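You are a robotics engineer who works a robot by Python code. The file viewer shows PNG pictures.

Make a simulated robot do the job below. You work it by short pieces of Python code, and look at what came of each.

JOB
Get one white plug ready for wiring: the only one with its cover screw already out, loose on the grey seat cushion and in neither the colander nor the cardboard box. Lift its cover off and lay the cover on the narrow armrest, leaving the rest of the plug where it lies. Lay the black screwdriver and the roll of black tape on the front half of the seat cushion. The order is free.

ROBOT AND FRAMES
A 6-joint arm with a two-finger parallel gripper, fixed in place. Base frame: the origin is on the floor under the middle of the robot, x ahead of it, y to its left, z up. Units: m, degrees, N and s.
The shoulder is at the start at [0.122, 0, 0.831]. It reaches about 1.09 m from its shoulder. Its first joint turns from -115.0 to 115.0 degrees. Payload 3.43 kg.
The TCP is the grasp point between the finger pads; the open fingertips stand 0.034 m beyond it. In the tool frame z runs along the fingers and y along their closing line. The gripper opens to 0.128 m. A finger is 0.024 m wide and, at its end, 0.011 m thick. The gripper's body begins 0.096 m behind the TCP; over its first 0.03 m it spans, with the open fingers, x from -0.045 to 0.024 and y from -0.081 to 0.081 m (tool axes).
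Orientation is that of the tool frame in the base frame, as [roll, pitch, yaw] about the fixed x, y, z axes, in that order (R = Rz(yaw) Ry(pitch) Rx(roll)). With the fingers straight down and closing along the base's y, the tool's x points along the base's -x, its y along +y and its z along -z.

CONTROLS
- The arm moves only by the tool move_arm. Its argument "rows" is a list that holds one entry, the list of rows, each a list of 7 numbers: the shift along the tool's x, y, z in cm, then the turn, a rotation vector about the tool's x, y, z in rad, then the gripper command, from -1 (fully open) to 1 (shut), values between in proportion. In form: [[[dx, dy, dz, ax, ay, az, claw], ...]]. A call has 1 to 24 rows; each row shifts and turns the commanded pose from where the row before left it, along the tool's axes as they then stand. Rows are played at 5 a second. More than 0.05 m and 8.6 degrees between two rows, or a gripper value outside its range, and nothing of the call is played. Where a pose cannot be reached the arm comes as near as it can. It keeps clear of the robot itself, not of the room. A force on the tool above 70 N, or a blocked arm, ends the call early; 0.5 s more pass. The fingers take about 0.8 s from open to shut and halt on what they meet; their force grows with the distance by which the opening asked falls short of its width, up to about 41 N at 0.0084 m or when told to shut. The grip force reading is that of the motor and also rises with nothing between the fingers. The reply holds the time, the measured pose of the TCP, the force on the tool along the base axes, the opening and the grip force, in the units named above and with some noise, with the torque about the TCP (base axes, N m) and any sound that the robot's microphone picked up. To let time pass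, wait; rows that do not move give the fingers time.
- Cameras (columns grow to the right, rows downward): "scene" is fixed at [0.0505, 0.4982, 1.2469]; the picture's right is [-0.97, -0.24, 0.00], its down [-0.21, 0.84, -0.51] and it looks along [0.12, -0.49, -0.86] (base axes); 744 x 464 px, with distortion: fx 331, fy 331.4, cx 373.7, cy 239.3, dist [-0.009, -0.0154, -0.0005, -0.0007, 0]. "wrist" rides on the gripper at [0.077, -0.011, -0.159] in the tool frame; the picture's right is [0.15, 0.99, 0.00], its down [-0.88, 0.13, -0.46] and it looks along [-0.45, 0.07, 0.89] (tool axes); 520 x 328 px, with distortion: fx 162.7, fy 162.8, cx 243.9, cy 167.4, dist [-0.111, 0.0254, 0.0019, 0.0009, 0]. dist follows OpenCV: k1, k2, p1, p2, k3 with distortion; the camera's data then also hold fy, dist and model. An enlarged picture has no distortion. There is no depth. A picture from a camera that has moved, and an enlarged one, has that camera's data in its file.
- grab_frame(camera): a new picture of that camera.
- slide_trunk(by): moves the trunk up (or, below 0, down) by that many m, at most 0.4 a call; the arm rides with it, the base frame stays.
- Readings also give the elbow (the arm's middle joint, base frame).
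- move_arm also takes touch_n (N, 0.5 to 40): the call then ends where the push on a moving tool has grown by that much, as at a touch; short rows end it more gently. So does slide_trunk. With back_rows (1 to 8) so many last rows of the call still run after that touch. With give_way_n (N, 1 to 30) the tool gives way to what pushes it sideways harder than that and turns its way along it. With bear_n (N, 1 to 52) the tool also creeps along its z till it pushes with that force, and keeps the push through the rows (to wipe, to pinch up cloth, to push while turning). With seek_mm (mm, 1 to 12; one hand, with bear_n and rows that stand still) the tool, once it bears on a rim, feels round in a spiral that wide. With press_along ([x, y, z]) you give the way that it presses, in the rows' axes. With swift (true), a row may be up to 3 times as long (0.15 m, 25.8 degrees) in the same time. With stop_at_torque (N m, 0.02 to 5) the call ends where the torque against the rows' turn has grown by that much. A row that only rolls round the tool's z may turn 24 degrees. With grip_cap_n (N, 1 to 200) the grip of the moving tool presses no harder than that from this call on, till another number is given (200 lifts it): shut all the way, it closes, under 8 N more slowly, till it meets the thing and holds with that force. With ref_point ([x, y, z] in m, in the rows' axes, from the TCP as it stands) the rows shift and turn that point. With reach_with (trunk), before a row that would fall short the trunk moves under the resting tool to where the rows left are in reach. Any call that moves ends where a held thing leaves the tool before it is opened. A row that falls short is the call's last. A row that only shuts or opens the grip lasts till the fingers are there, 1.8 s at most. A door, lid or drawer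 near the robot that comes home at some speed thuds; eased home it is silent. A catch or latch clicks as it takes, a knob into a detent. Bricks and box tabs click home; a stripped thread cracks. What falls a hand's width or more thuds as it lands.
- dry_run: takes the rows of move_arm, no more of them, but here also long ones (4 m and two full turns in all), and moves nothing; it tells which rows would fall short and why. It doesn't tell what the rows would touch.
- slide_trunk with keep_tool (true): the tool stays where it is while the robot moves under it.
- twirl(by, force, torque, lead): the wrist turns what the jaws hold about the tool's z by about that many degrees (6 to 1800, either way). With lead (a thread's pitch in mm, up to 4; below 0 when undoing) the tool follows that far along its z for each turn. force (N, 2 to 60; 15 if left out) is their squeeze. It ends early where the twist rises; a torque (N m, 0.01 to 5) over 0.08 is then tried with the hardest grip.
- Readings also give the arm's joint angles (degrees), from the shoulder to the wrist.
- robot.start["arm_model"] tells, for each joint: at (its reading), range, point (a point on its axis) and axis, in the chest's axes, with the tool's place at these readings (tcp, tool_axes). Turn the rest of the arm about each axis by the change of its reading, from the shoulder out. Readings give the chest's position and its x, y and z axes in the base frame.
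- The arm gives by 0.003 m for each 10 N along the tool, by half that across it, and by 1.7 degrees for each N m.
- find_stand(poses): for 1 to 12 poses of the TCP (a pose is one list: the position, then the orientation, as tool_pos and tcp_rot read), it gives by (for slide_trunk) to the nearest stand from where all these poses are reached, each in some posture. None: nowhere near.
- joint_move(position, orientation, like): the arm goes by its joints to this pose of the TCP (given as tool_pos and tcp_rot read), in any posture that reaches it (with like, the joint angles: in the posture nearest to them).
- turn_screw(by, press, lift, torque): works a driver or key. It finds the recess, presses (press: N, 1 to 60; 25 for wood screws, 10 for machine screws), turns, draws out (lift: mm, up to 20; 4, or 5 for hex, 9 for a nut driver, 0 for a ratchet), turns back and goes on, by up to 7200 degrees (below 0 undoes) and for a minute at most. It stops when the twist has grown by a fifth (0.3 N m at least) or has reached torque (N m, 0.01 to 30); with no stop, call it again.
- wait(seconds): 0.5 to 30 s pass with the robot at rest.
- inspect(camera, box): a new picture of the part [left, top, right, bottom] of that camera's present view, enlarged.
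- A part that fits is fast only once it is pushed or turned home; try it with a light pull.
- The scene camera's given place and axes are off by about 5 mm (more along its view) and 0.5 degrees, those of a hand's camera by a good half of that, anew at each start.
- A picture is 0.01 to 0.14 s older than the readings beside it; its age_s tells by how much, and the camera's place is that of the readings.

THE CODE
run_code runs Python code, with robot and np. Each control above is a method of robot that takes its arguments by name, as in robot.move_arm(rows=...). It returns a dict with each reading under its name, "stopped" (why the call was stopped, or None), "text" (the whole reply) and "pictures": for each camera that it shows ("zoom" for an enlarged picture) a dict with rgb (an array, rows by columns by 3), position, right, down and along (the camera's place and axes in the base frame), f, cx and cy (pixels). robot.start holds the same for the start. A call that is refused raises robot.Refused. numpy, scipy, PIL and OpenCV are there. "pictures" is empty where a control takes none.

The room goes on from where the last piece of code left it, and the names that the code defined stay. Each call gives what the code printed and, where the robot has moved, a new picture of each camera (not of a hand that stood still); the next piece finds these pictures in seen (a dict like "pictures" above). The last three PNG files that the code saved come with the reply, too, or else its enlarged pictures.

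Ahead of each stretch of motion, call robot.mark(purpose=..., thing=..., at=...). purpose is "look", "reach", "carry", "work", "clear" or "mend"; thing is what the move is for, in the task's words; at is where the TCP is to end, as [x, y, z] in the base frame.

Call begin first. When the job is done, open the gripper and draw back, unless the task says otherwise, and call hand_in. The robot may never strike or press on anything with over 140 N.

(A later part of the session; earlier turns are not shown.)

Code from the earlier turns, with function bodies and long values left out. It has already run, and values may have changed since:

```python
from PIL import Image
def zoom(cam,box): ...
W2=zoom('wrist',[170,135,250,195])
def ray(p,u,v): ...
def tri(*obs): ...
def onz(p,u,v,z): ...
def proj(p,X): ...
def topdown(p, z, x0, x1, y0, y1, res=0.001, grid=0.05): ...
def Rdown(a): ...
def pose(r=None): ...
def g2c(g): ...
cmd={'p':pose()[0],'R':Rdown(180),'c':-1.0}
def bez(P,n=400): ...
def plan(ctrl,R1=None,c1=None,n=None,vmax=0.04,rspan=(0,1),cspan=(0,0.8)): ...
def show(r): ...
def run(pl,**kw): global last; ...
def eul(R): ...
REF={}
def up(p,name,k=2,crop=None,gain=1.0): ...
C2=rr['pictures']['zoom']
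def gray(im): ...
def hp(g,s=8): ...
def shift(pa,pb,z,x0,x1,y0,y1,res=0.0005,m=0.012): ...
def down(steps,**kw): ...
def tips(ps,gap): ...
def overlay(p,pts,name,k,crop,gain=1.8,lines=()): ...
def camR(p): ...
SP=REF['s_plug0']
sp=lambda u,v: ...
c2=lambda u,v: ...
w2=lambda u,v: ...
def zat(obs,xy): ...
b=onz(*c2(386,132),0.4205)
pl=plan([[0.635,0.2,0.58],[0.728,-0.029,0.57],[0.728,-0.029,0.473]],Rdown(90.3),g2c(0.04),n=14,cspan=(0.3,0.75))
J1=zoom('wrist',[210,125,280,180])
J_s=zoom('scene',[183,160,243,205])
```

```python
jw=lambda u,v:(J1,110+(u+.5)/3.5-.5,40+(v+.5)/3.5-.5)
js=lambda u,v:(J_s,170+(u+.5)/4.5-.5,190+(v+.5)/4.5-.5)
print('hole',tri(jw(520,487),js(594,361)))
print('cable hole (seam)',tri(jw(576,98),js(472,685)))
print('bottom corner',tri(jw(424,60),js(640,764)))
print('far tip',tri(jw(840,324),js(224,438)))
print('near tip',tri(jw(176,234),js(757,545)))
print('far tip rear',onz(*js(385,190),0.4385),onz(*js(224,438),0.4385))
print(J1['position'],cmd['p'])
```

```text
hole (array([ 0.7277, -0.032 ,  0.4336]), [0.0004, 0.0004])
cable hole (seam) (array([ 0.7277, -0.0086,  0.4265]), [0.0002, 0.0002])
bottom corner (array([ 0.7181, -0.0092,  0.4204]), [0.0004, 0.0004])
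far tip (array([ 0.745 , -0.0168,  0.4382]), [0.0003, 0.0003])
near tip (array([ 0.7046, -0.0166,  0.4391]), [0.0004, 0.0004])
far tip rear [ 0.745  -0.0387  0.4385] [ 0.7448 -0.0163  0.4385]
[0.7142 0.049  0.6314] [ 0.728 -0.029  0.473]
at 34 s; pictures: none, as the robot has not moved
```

```python
tgt=cmd['p']+[0.0028,-0.0015,-0.0102]
robot.mark(purpose='reach',thing='cover of the white plug',at=[float(v) for v in tgt])
r=run(plan([tgt],n=3,c1=g2c(0.034)))
K_pose=pose();K1=zoom('wrist',[210,125,280,180]);K_s=zoom('scene',[183,160,243,205])
up(K1,'p0.png',3.5,crop=(110,40,390,280),gain=2.3)
up(K_s,'p1.png',4.5,crop=(170,190,410,380),gain=2.3)
print(K1['position'])
```

```text
{'stopped': None, 'time_s': 34.7, 'tool_pos': [0.7296, -0.0299, 0.4602], 'tcp_rot': [180.0, 0.0, 90.1], 'contact_force': [-0.3, 0.2, 0.2], 'wrist_torque': [0.0, -0.02, 0.02], 'finger_gap': 0.0349, 'finger_force': 0.0}
   ["joints allow a turn about the tool's z of: [80.0, -260.0]"]
[0.7179 0.0473 0.6209]
at 35 s; pictures: scene, wrist, p0.png, p1.png
```

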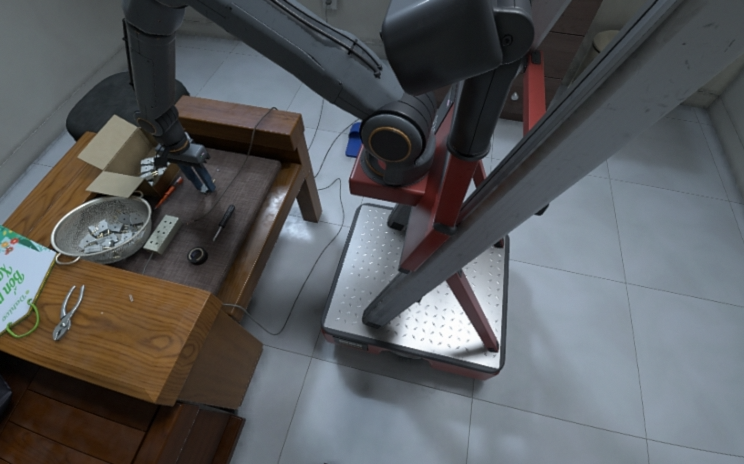

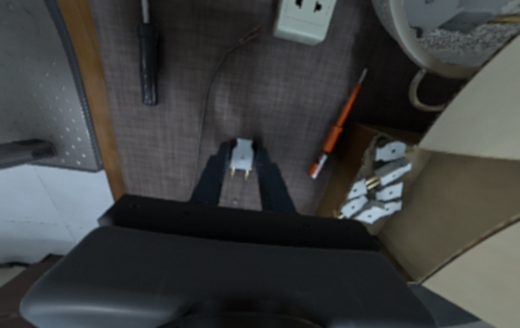

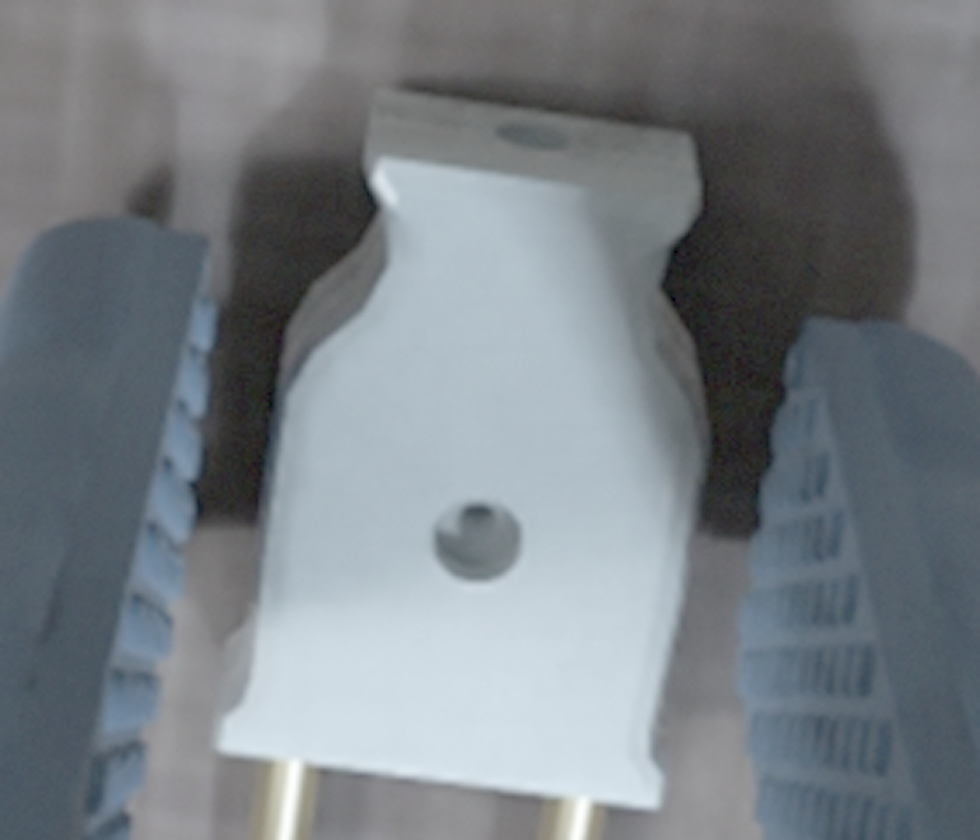

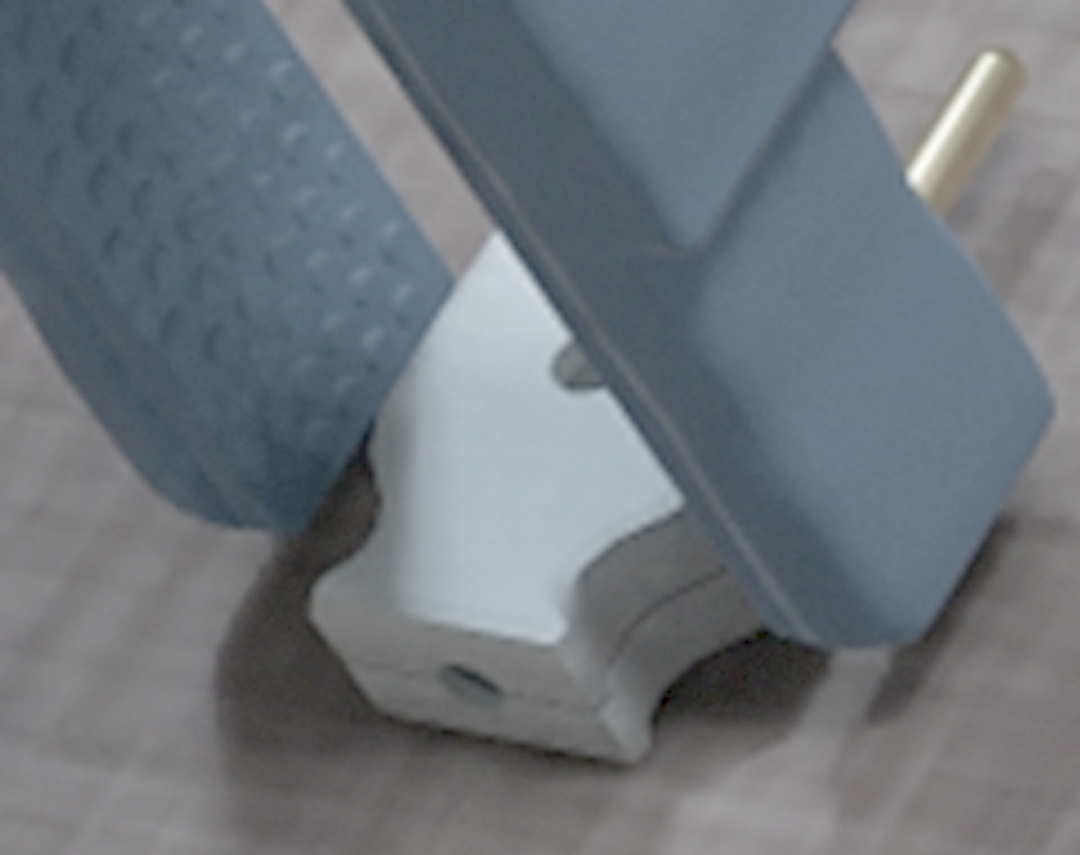

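```python
kw=lambda u,v:(K1,110+(u+.5)/3.5-.5,40+(v+.5)/3.5-.5)
ks=lambda u,v:(K_s,170+(u+.5)/4.5-.5,190+(v+.5)/4.5-.5)
print('hole',tri(kw(477,541),ks(594,361)))
print('cable hole (seam)',tri(kw(532,134),ks(472,685)))
print('bottom corner',tri(kw(378,90),ks(640,764)))
print('far tip',tri(kw(807,319),ks(297,531)))
print('near tip',tri(kw(210,239),ks(770,630)))
```

```text
hole (array([ 0.7291, -0.0335,  0.4319]), [0.0007, 0.0007])
cable hole (seam) (array([ 0.7289, -0.0099,  0.425 ]), [0.0006, 0.0006])
bottom corner (array([ 0.7195, -0.0104,  0.4187]), [0.0006, 0.0006])
far tip (array([ 0.7474, -0.0192,  0.4248]), [0.0004, 0.0004])
near tip (array([ 0.7106, -0.0188,  0.426 ]), [0.0008, 0.0008])
at 35 s; pictures: none, as the robot has not moved
```

```python
tgt=cmd['p']+[0,0,0.0018]
robot.mark(purpose='reach',thing='cover of the white plug',at=[0.7296,-0.030,0.462])
r=run(plan([tgt],n=1))
L_pose=pose();L1=zoom('wrist',[210,125,280,180]);L_s=zoom('scene',[183,160,243,205])
up(L1,'p0.png',3.5,crop=(110,40,390,280),gain=2.3)
up(L_s,'p1.png',4.5,crop=(170,190,410,380),gain=2.3)
print(L1['position'])
```

```text
{'stopped': None, 'time_s': 35.2, 'tool_pos': [0.7288, -0.0307, 0.4626], 'tcp_rot': [180.0, 0.0, 90.1], 'contact_force': [1.0, 0.1, 0.4], 'wrist_torque': [-0.02, 0.0, 0.03], 'finger_gap': 0.0349, 'finger_force': 0.0}
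   ["joints allow a turn about the tool's z of: [80.0, -260.0]"]
[0.7185 0.0478 0.6223]
at 35 s; pictures: scene, wrist, p0.png, p1.png
```

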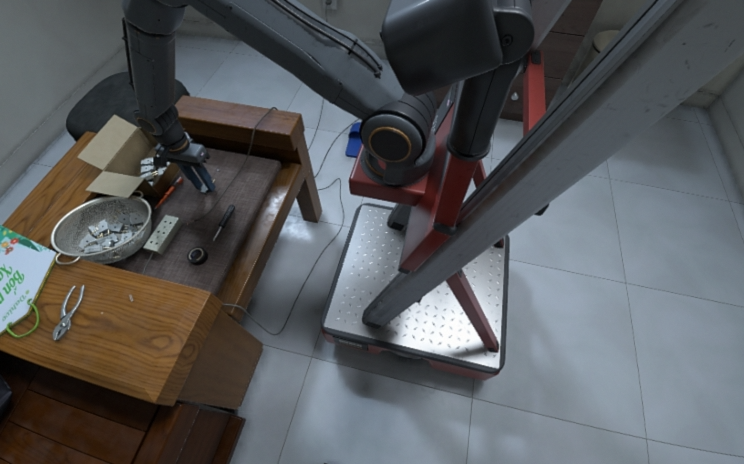

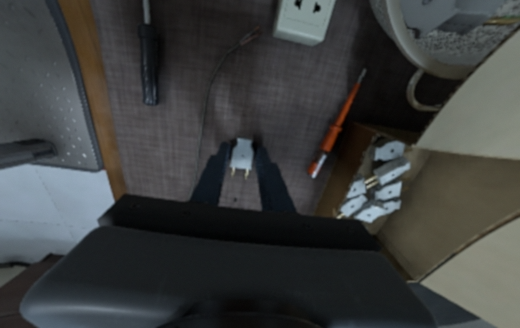

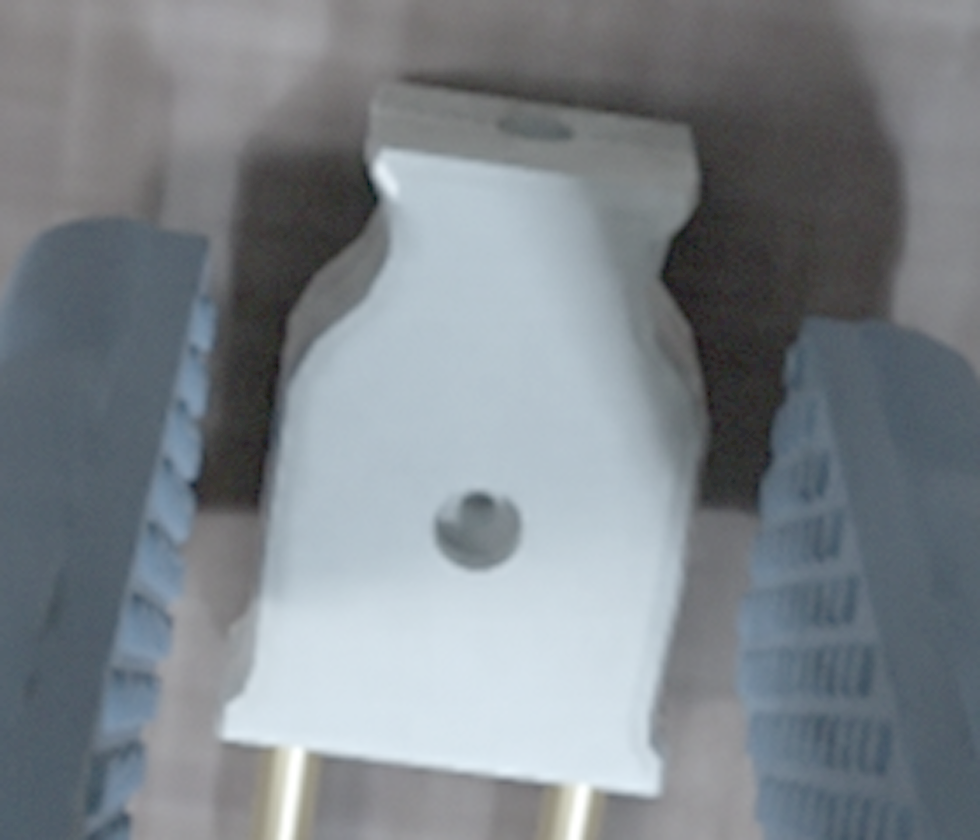

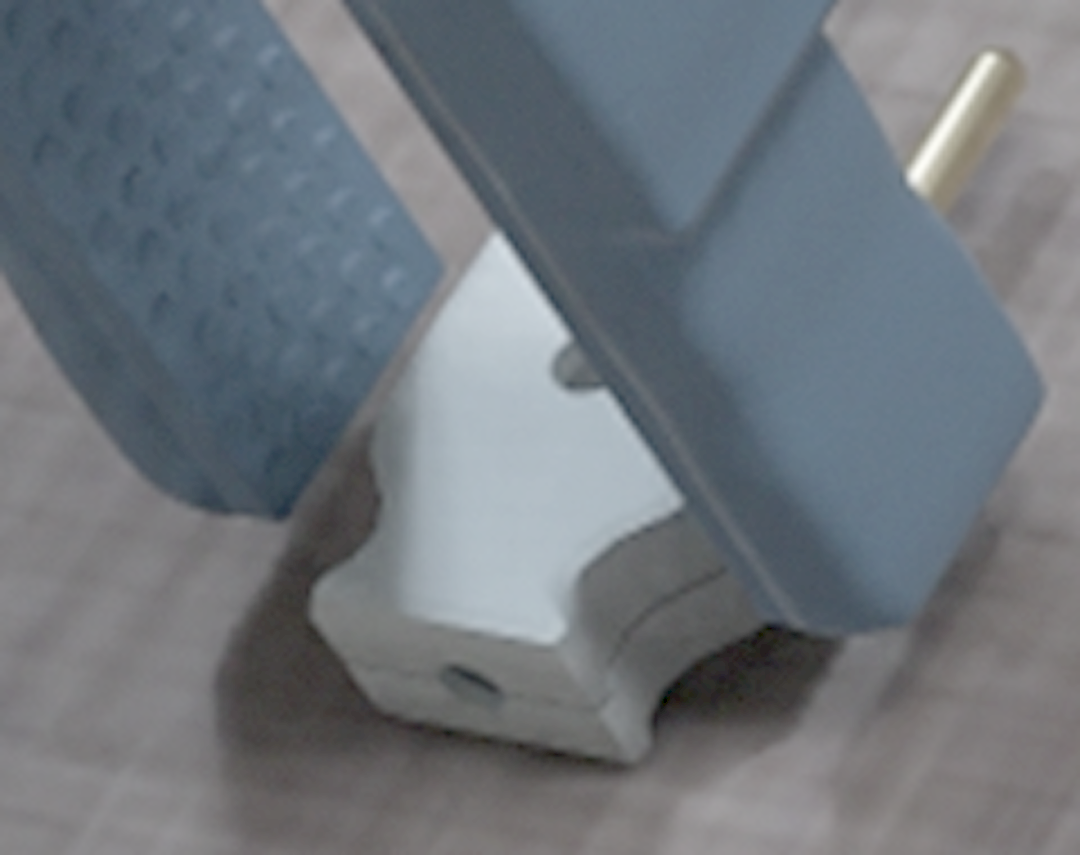

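```python
lw=lambda u,v:(L1,110+(u+.5)/3.5-.5,40+(v+.5)/3.5-.5)
ls=lambda u,v:(L_s,170+(u+.5)/4.5-.5,190+(v+.5)/4.5-.5)
top=tri(lw(478,529),ls(594,361))[0];seam=tri(lw(534,126),ls(472,685))[0]
ft=tri(lw(806,319),ls(287,519))[0];nt=tri(lw(210,238),ls(760,617))[0]
print(top,seam,ft,nt)
if 0.001<min(ft[2],nt[2])-seam[2]<0.0035:
    robot.mark(purpose='reach',thing='cover of the white plug',at=[0.729,-0.0305,0.4626])
    r=run(([[0,0,0,0,0,0,1.0]],dict(c=1.0)),grip_cap_n=7)
    M1=zoom('wrist',[210,125,280,180]);M_s=zoom('scene',[183,160,243,205])
    up(M1,'p0.png',3.5,crop=(110,40,390,280),gain=2.3)
    up(M_s,'p1.png',4.5,crop=(170,190,410,380),gain=2.3)
```

```text
[ 0.7296 -0.0335  0.4314] [ 0.7294 -0.0099  0.4244] [ 0.7478 -0.0191  0.4258] [ 0.711  -0.0186  0.4271]
{'stopped': None, 'time_s': 36.2, 'tool_pos': [0.7295, -0.0302, 0.464], 'tcp_rot': [180.0, 0.0, 90.1], 'contact_force': [-0.5, -0.2, -0.5], 'wrist_torque': [-0.01, 0.0, 0.05], 'finger_gap': 0.0268, 'finger_force': 8.3}
   ['mean force: [-0.05, -0.27, 0.18]', "joints allow a turn about the tool's z of: [80.0, -260.0]"]
at 36 s; pictures: scene, wrist, p0.png, p1.png
```

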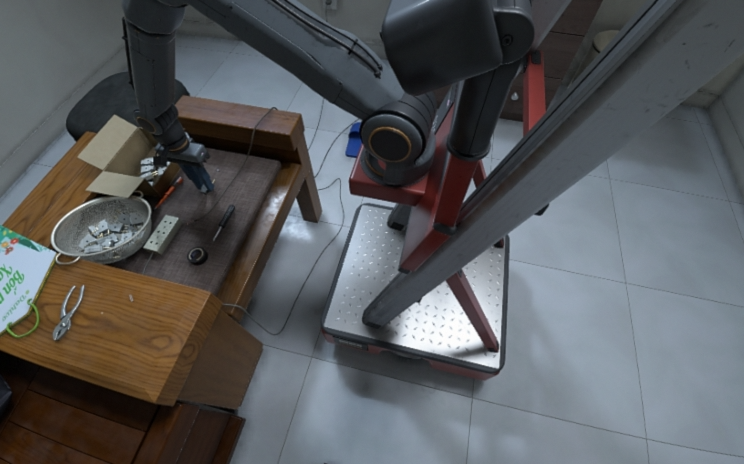

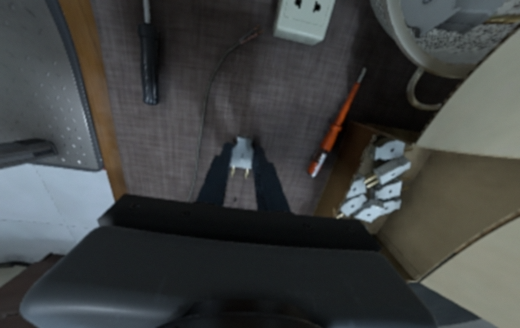

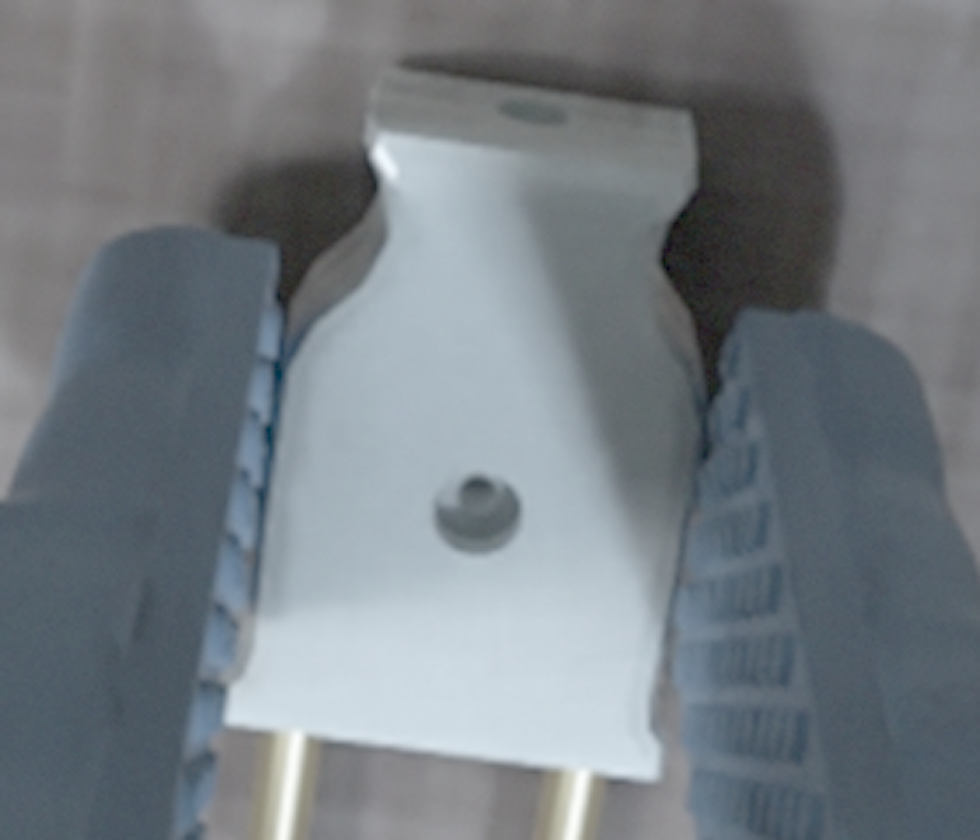

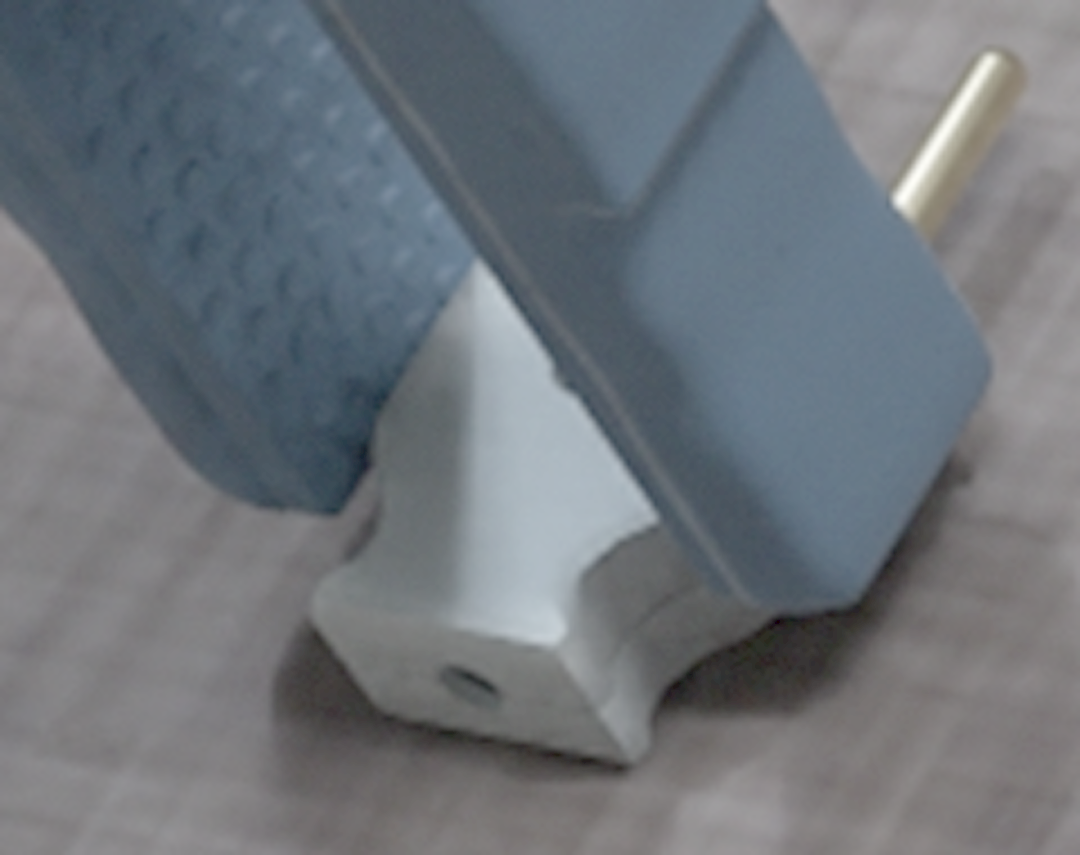

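```python
Mz=cmd['p'].copy()
robot.mark(purpose='carry',thing='cover of the white plug',at=[0.729,-0.0305,0.488])
rows=[[0,0,-s/10,0,0,0,1.0] for s in (1,2,3,4,6,6,3)]
r=run((rows,dict(p=cmd['p']+[0,0,0.025])))
N1=zoom('wrist',[210,115,280,180]);N_s=zoom('scene',[183,160,243,205])
up(N1,'p0.png',2,gain=1.8)
up(N_s,'p1.png',3,crop=(140,120,440,380),gain=1.8)
```

```text
{'stopped': None, 'time_s': 38.0, 'tool_pos': [0.7313, -0.029, 0.4878], 'tcp_rot': [-179.9, 0.0, 90.1], 'contact_force': [0.0, 0.6, 0.3], 'wrist_torque': [-0.01, -0.05, -0.01], 'finger_gap': 0.0268, 'finger_force': 8.7}
   ["joints allow a turn about the tool's z of: [80.0, -260.0]", 'heard: pop']
at 38 s; pictures: scene, wrist, p0.png, p1.png
```

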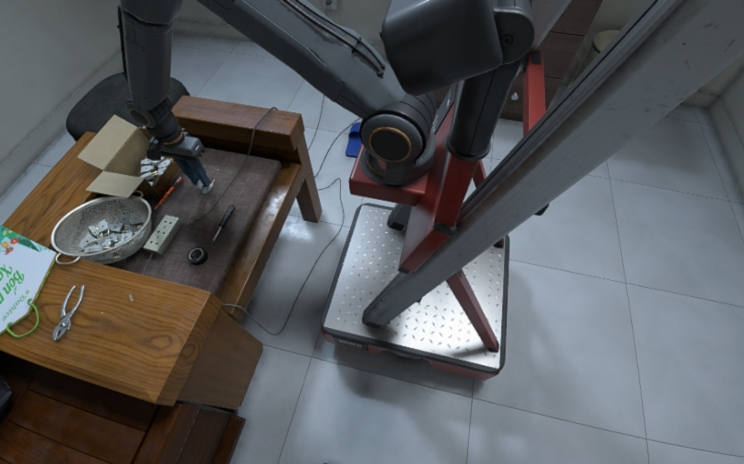

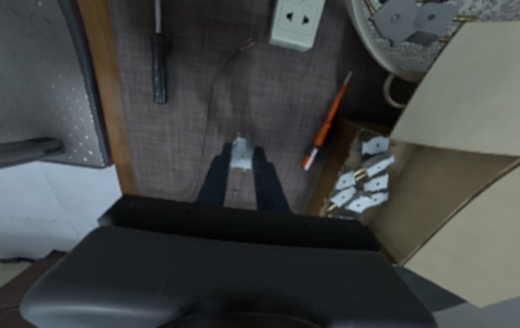

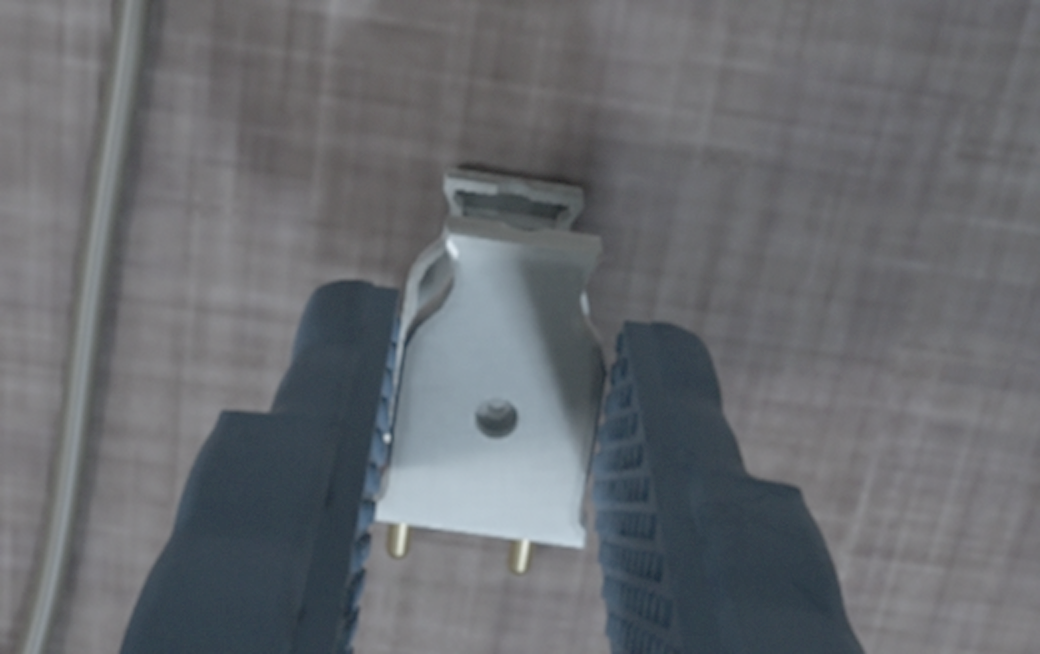

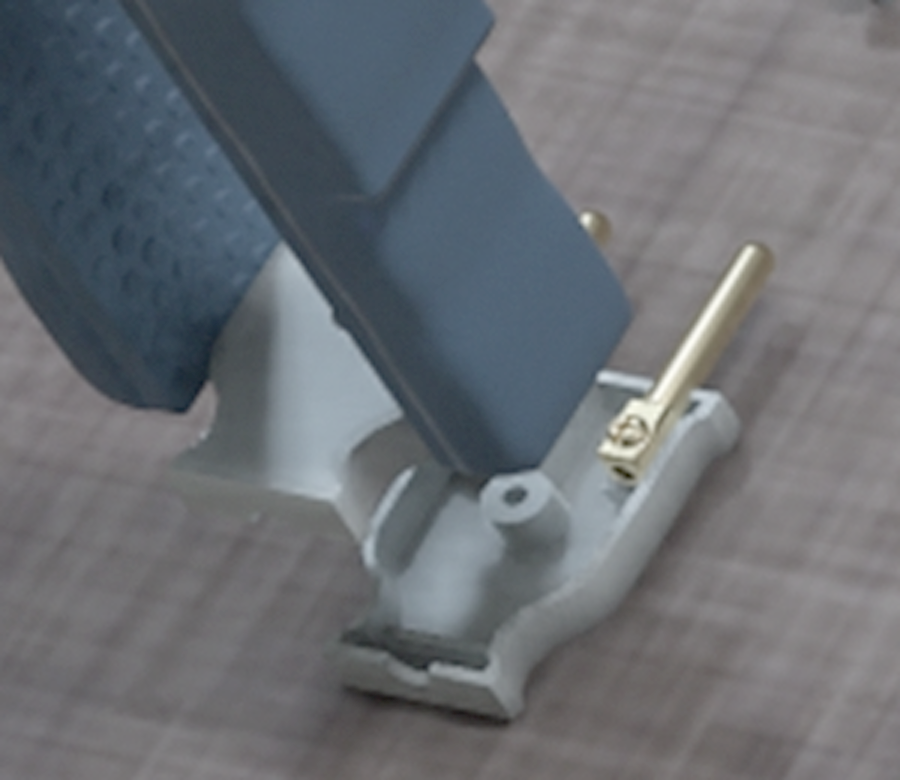

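```python
robot.mark(purpose='carry',thing='cover of the white plug',at=[0.72,-0.254,0.577])
p0=cmd['p']
pl=plan([[p0[0],p0[1],0.63],[0.72,-0.254,0.67],[0.72,-0.254,0.593]],n=14)
print(pl[2].round(3))
r=run(pl)
O_pose=pose();O1=zoom('wrist',[170,90,330,205]);O_s=zoom('scene',[165,75,285,165])
Image.fromarray(topdown(O1,0.54,0.60,0.84,-0.36,-0.14,res=0.0004,grid=0.02)).save('ta.png')
up(O_s,'p1.png',1)
```

```text
[[ 0.731 -0.031  0.494]
 [ 0.731 -0.032  0.507]
 [ 0.731 -0.036  0.527]
 [ 0.73  -0.046  0.55 ]
 [ 0.729 -0.064  0.574]
 [ 0.728 -0.088  0.596]
 [ 0.727 -0.117  0.613]
 [ 0.725 -0.149  0.625]
 [ 0.724 -0.181  0.631]
 [ 0.722 -0.211  0.631]
 [ 0.721 -0.235  0.623]
 [ 0.72  -0.25   0.61 ]
 [ 0.72  -0.254  0.598]
 [ 0.72  -0.254  0.593]]
{'stopped': None, 'time_s': 41.2, 'tool_pos': [0.7203, -0.2528, 0.5893], 'tcp_rot': [-179.9, -0.1, 90.1], 'contact_force': [0.3, -0.3, 0.6], 'wrist_torque': [0.03, 0.01, -0.02], 'finger_gap': 0.0268, 'finger_force': 9.2}
   ["joints allow a turn about the tool's z of: [100.0, -240.0]"]
at 41 s; pictures: scene, wrist, ta.png, p1.png
```

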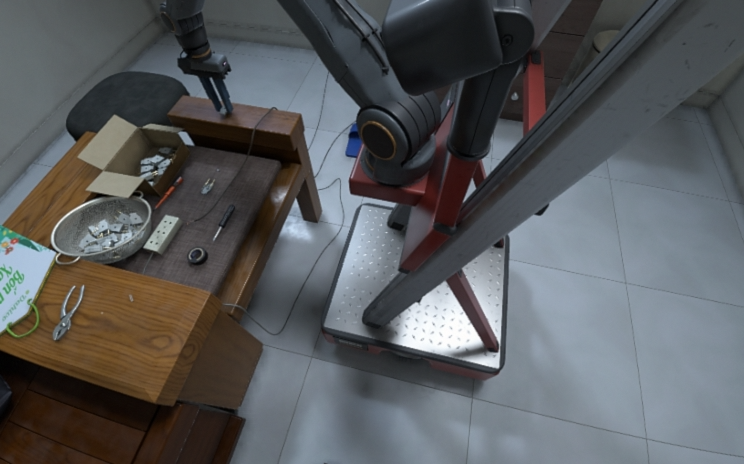

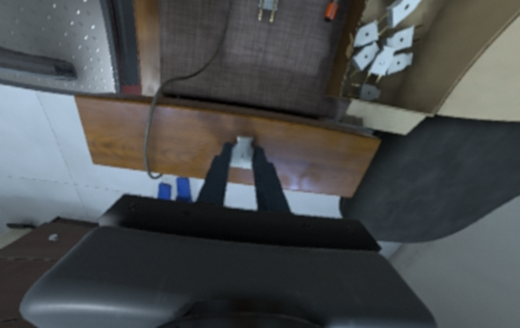

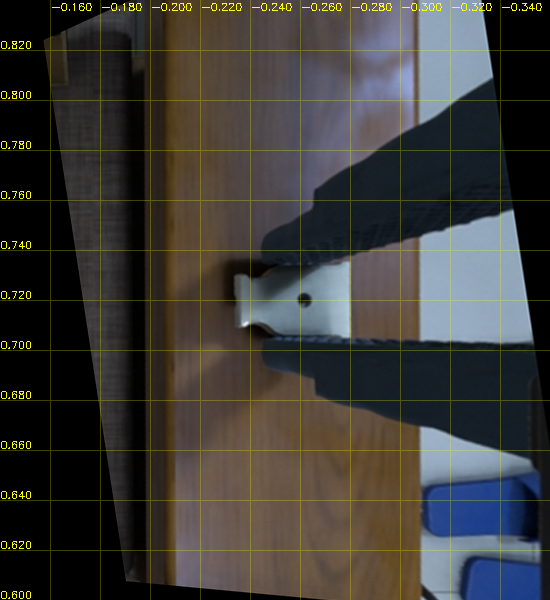

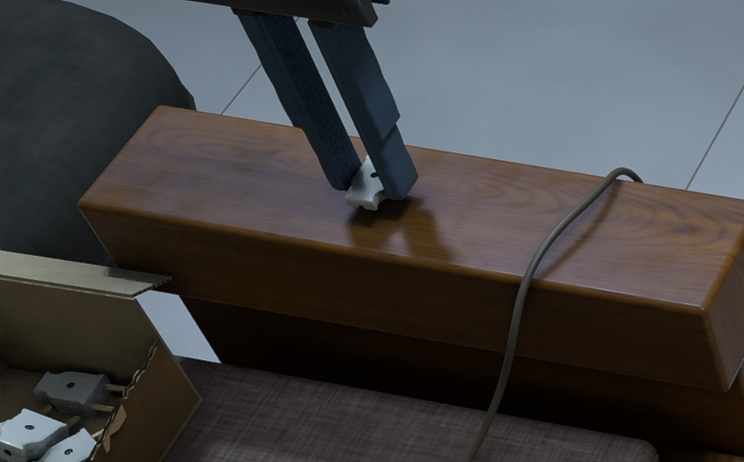

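```python
r=down([3,3.5,2.5,1.5,1,1,1,1,1,1,1,1,1,1,1],touch_n=2.5)
P1=zoom('wrist',[210,115,280,180]);P_s=zoom('scene',[200,92,250,130])
```

```text
{'stopped': "stopped in row 12: the force on the tool changed by as much as was asked; the commanded pose now lies on the row's line, as far along as the tool got", 'time_s': 44.1, 'tool_pos': [0.7202, -0.253, 0.5759], 'tcp_rot': [-179.9, 0.0, 90.1], 'contact_force': [-0.8, 0.3, 1.0], 'wrist_torque': [-0.04, -0.01, -0.01], 'finger_gap': 0.0268, 'finger_force': 8.7}
   ["joints allow a turn about the tool's z of: [100.0, -240.0]", "stopped in row 12: the force on the tool changed by as much as was asked; the commanded pose now lies on the row's line, as far along as the tool got"]
at 44 s; pictures: scene, wrist, 099_zoom.png, 100_zoom.png
```

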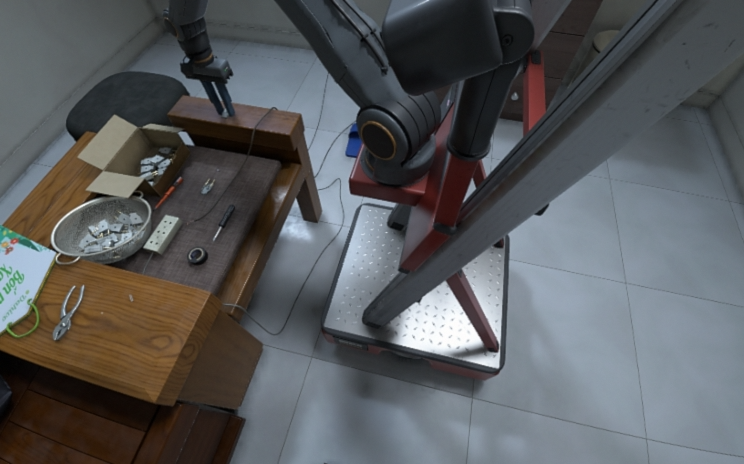

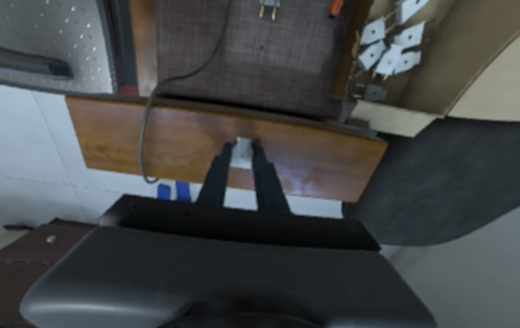

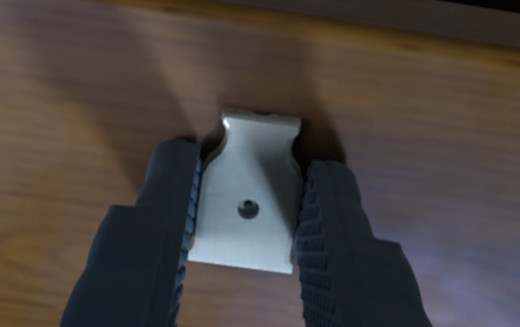

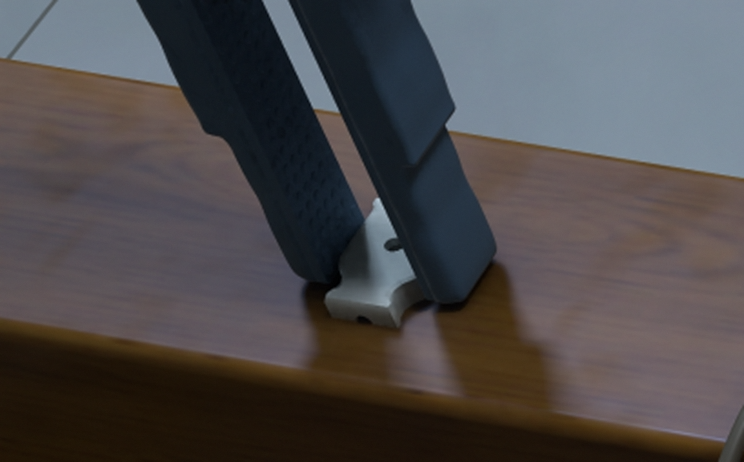

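```python
robot.mark(purpose='clear',thing='cover of the white plug',at=[0.68,-0.24,0.74])
r=run(([[0,0,0,0,0,0,g2c(0.045)]],dict(c=g2c(0.045))))
p0=cmd['p']
r=run(plan([[p0[0],p0[1],0.68],[0.68,-0.24,0.74]],c1=-1.0,n=8,cspan=(0.2,0.8)),grip_cap_n=200)
Z1=zoom('scene',[0,80,340,420]);Z2=zoom('scene',[170,155,250,215]);Z3=zoom('scene',[160,85,320,185])
```

```text
{'stopped': None, 'time_s': 44.9, 'tool_pos': [0.7202, -0.253, 0.5757], 'tcp_rot': [-179.9, 0.0, 90.1], 'contact_force': [-0.4, 0.4, 0.0], 'wrist_torque': [0.03, 0.02, 0.02], 'finger_gap': 0.045, 'finger_force': 0.1}
   ['mean force: [0.04, 0.18, 0.32]', "joints allow a turn about the tool's z of: [100.0, -240.0]"]
{'stopped': None, 'time_s': 47.1, 'tool_pos': [0.6773, -0.2386, 0.7381], 'tcp_rot': [179.8, -0.2, 90.2], 'contact_force': [-0.3, 0.3, 0.0], 'wrist_torque': [-0.02, -0.04, -0.03], 'finger_gap': 0.1277, 'finger_force': 0.1}
   ["joints allow a turn about the tool's z of: [100.0, -230.0]"]
at 47 s; pictures: scene, wrist, 104_zoom.png, 105_zoom.png, 106_zoom.png
```

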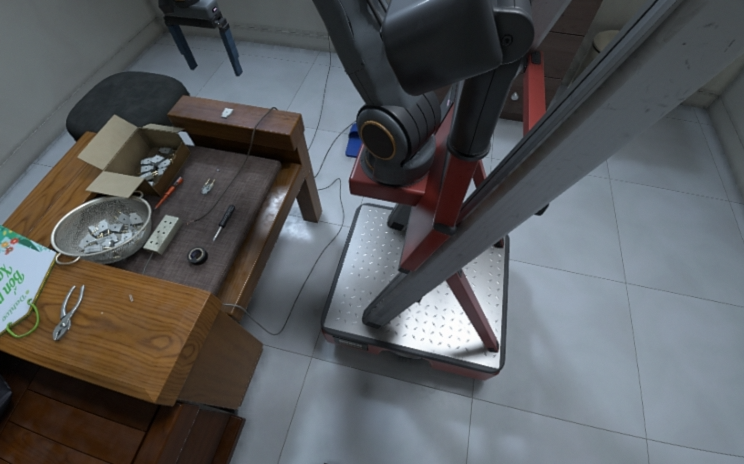

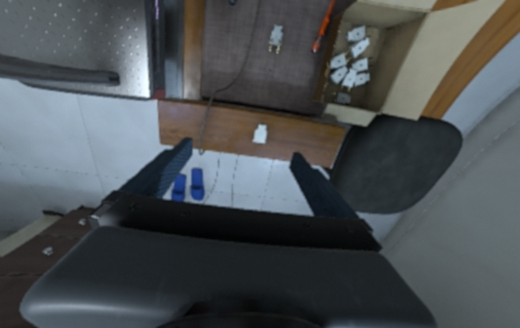

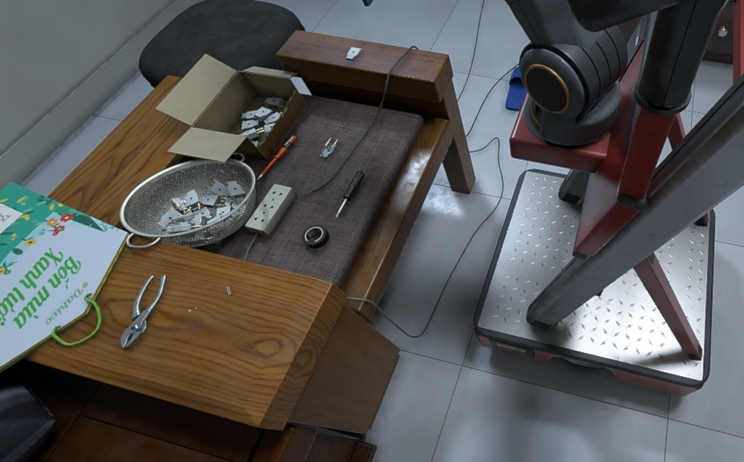

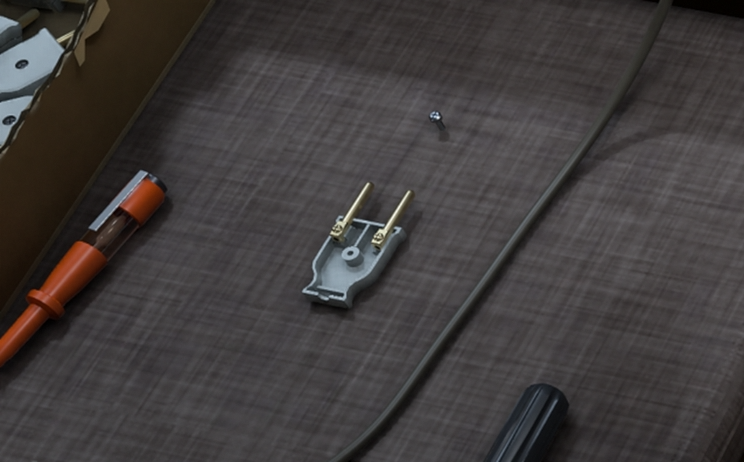

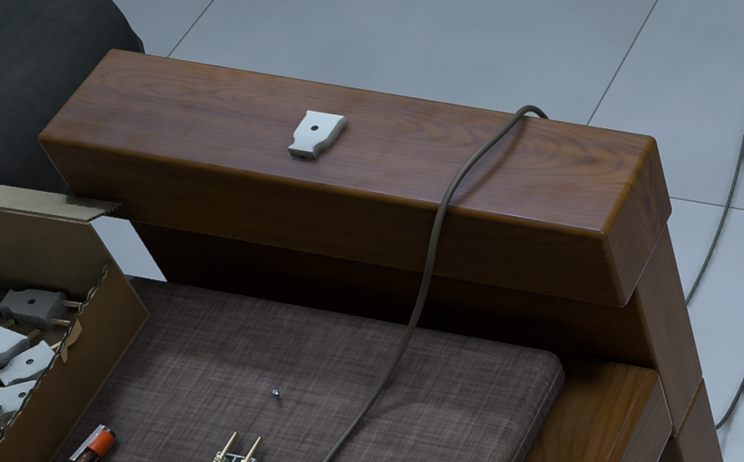

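Request:
hand_in()

```text
Handed in.
```

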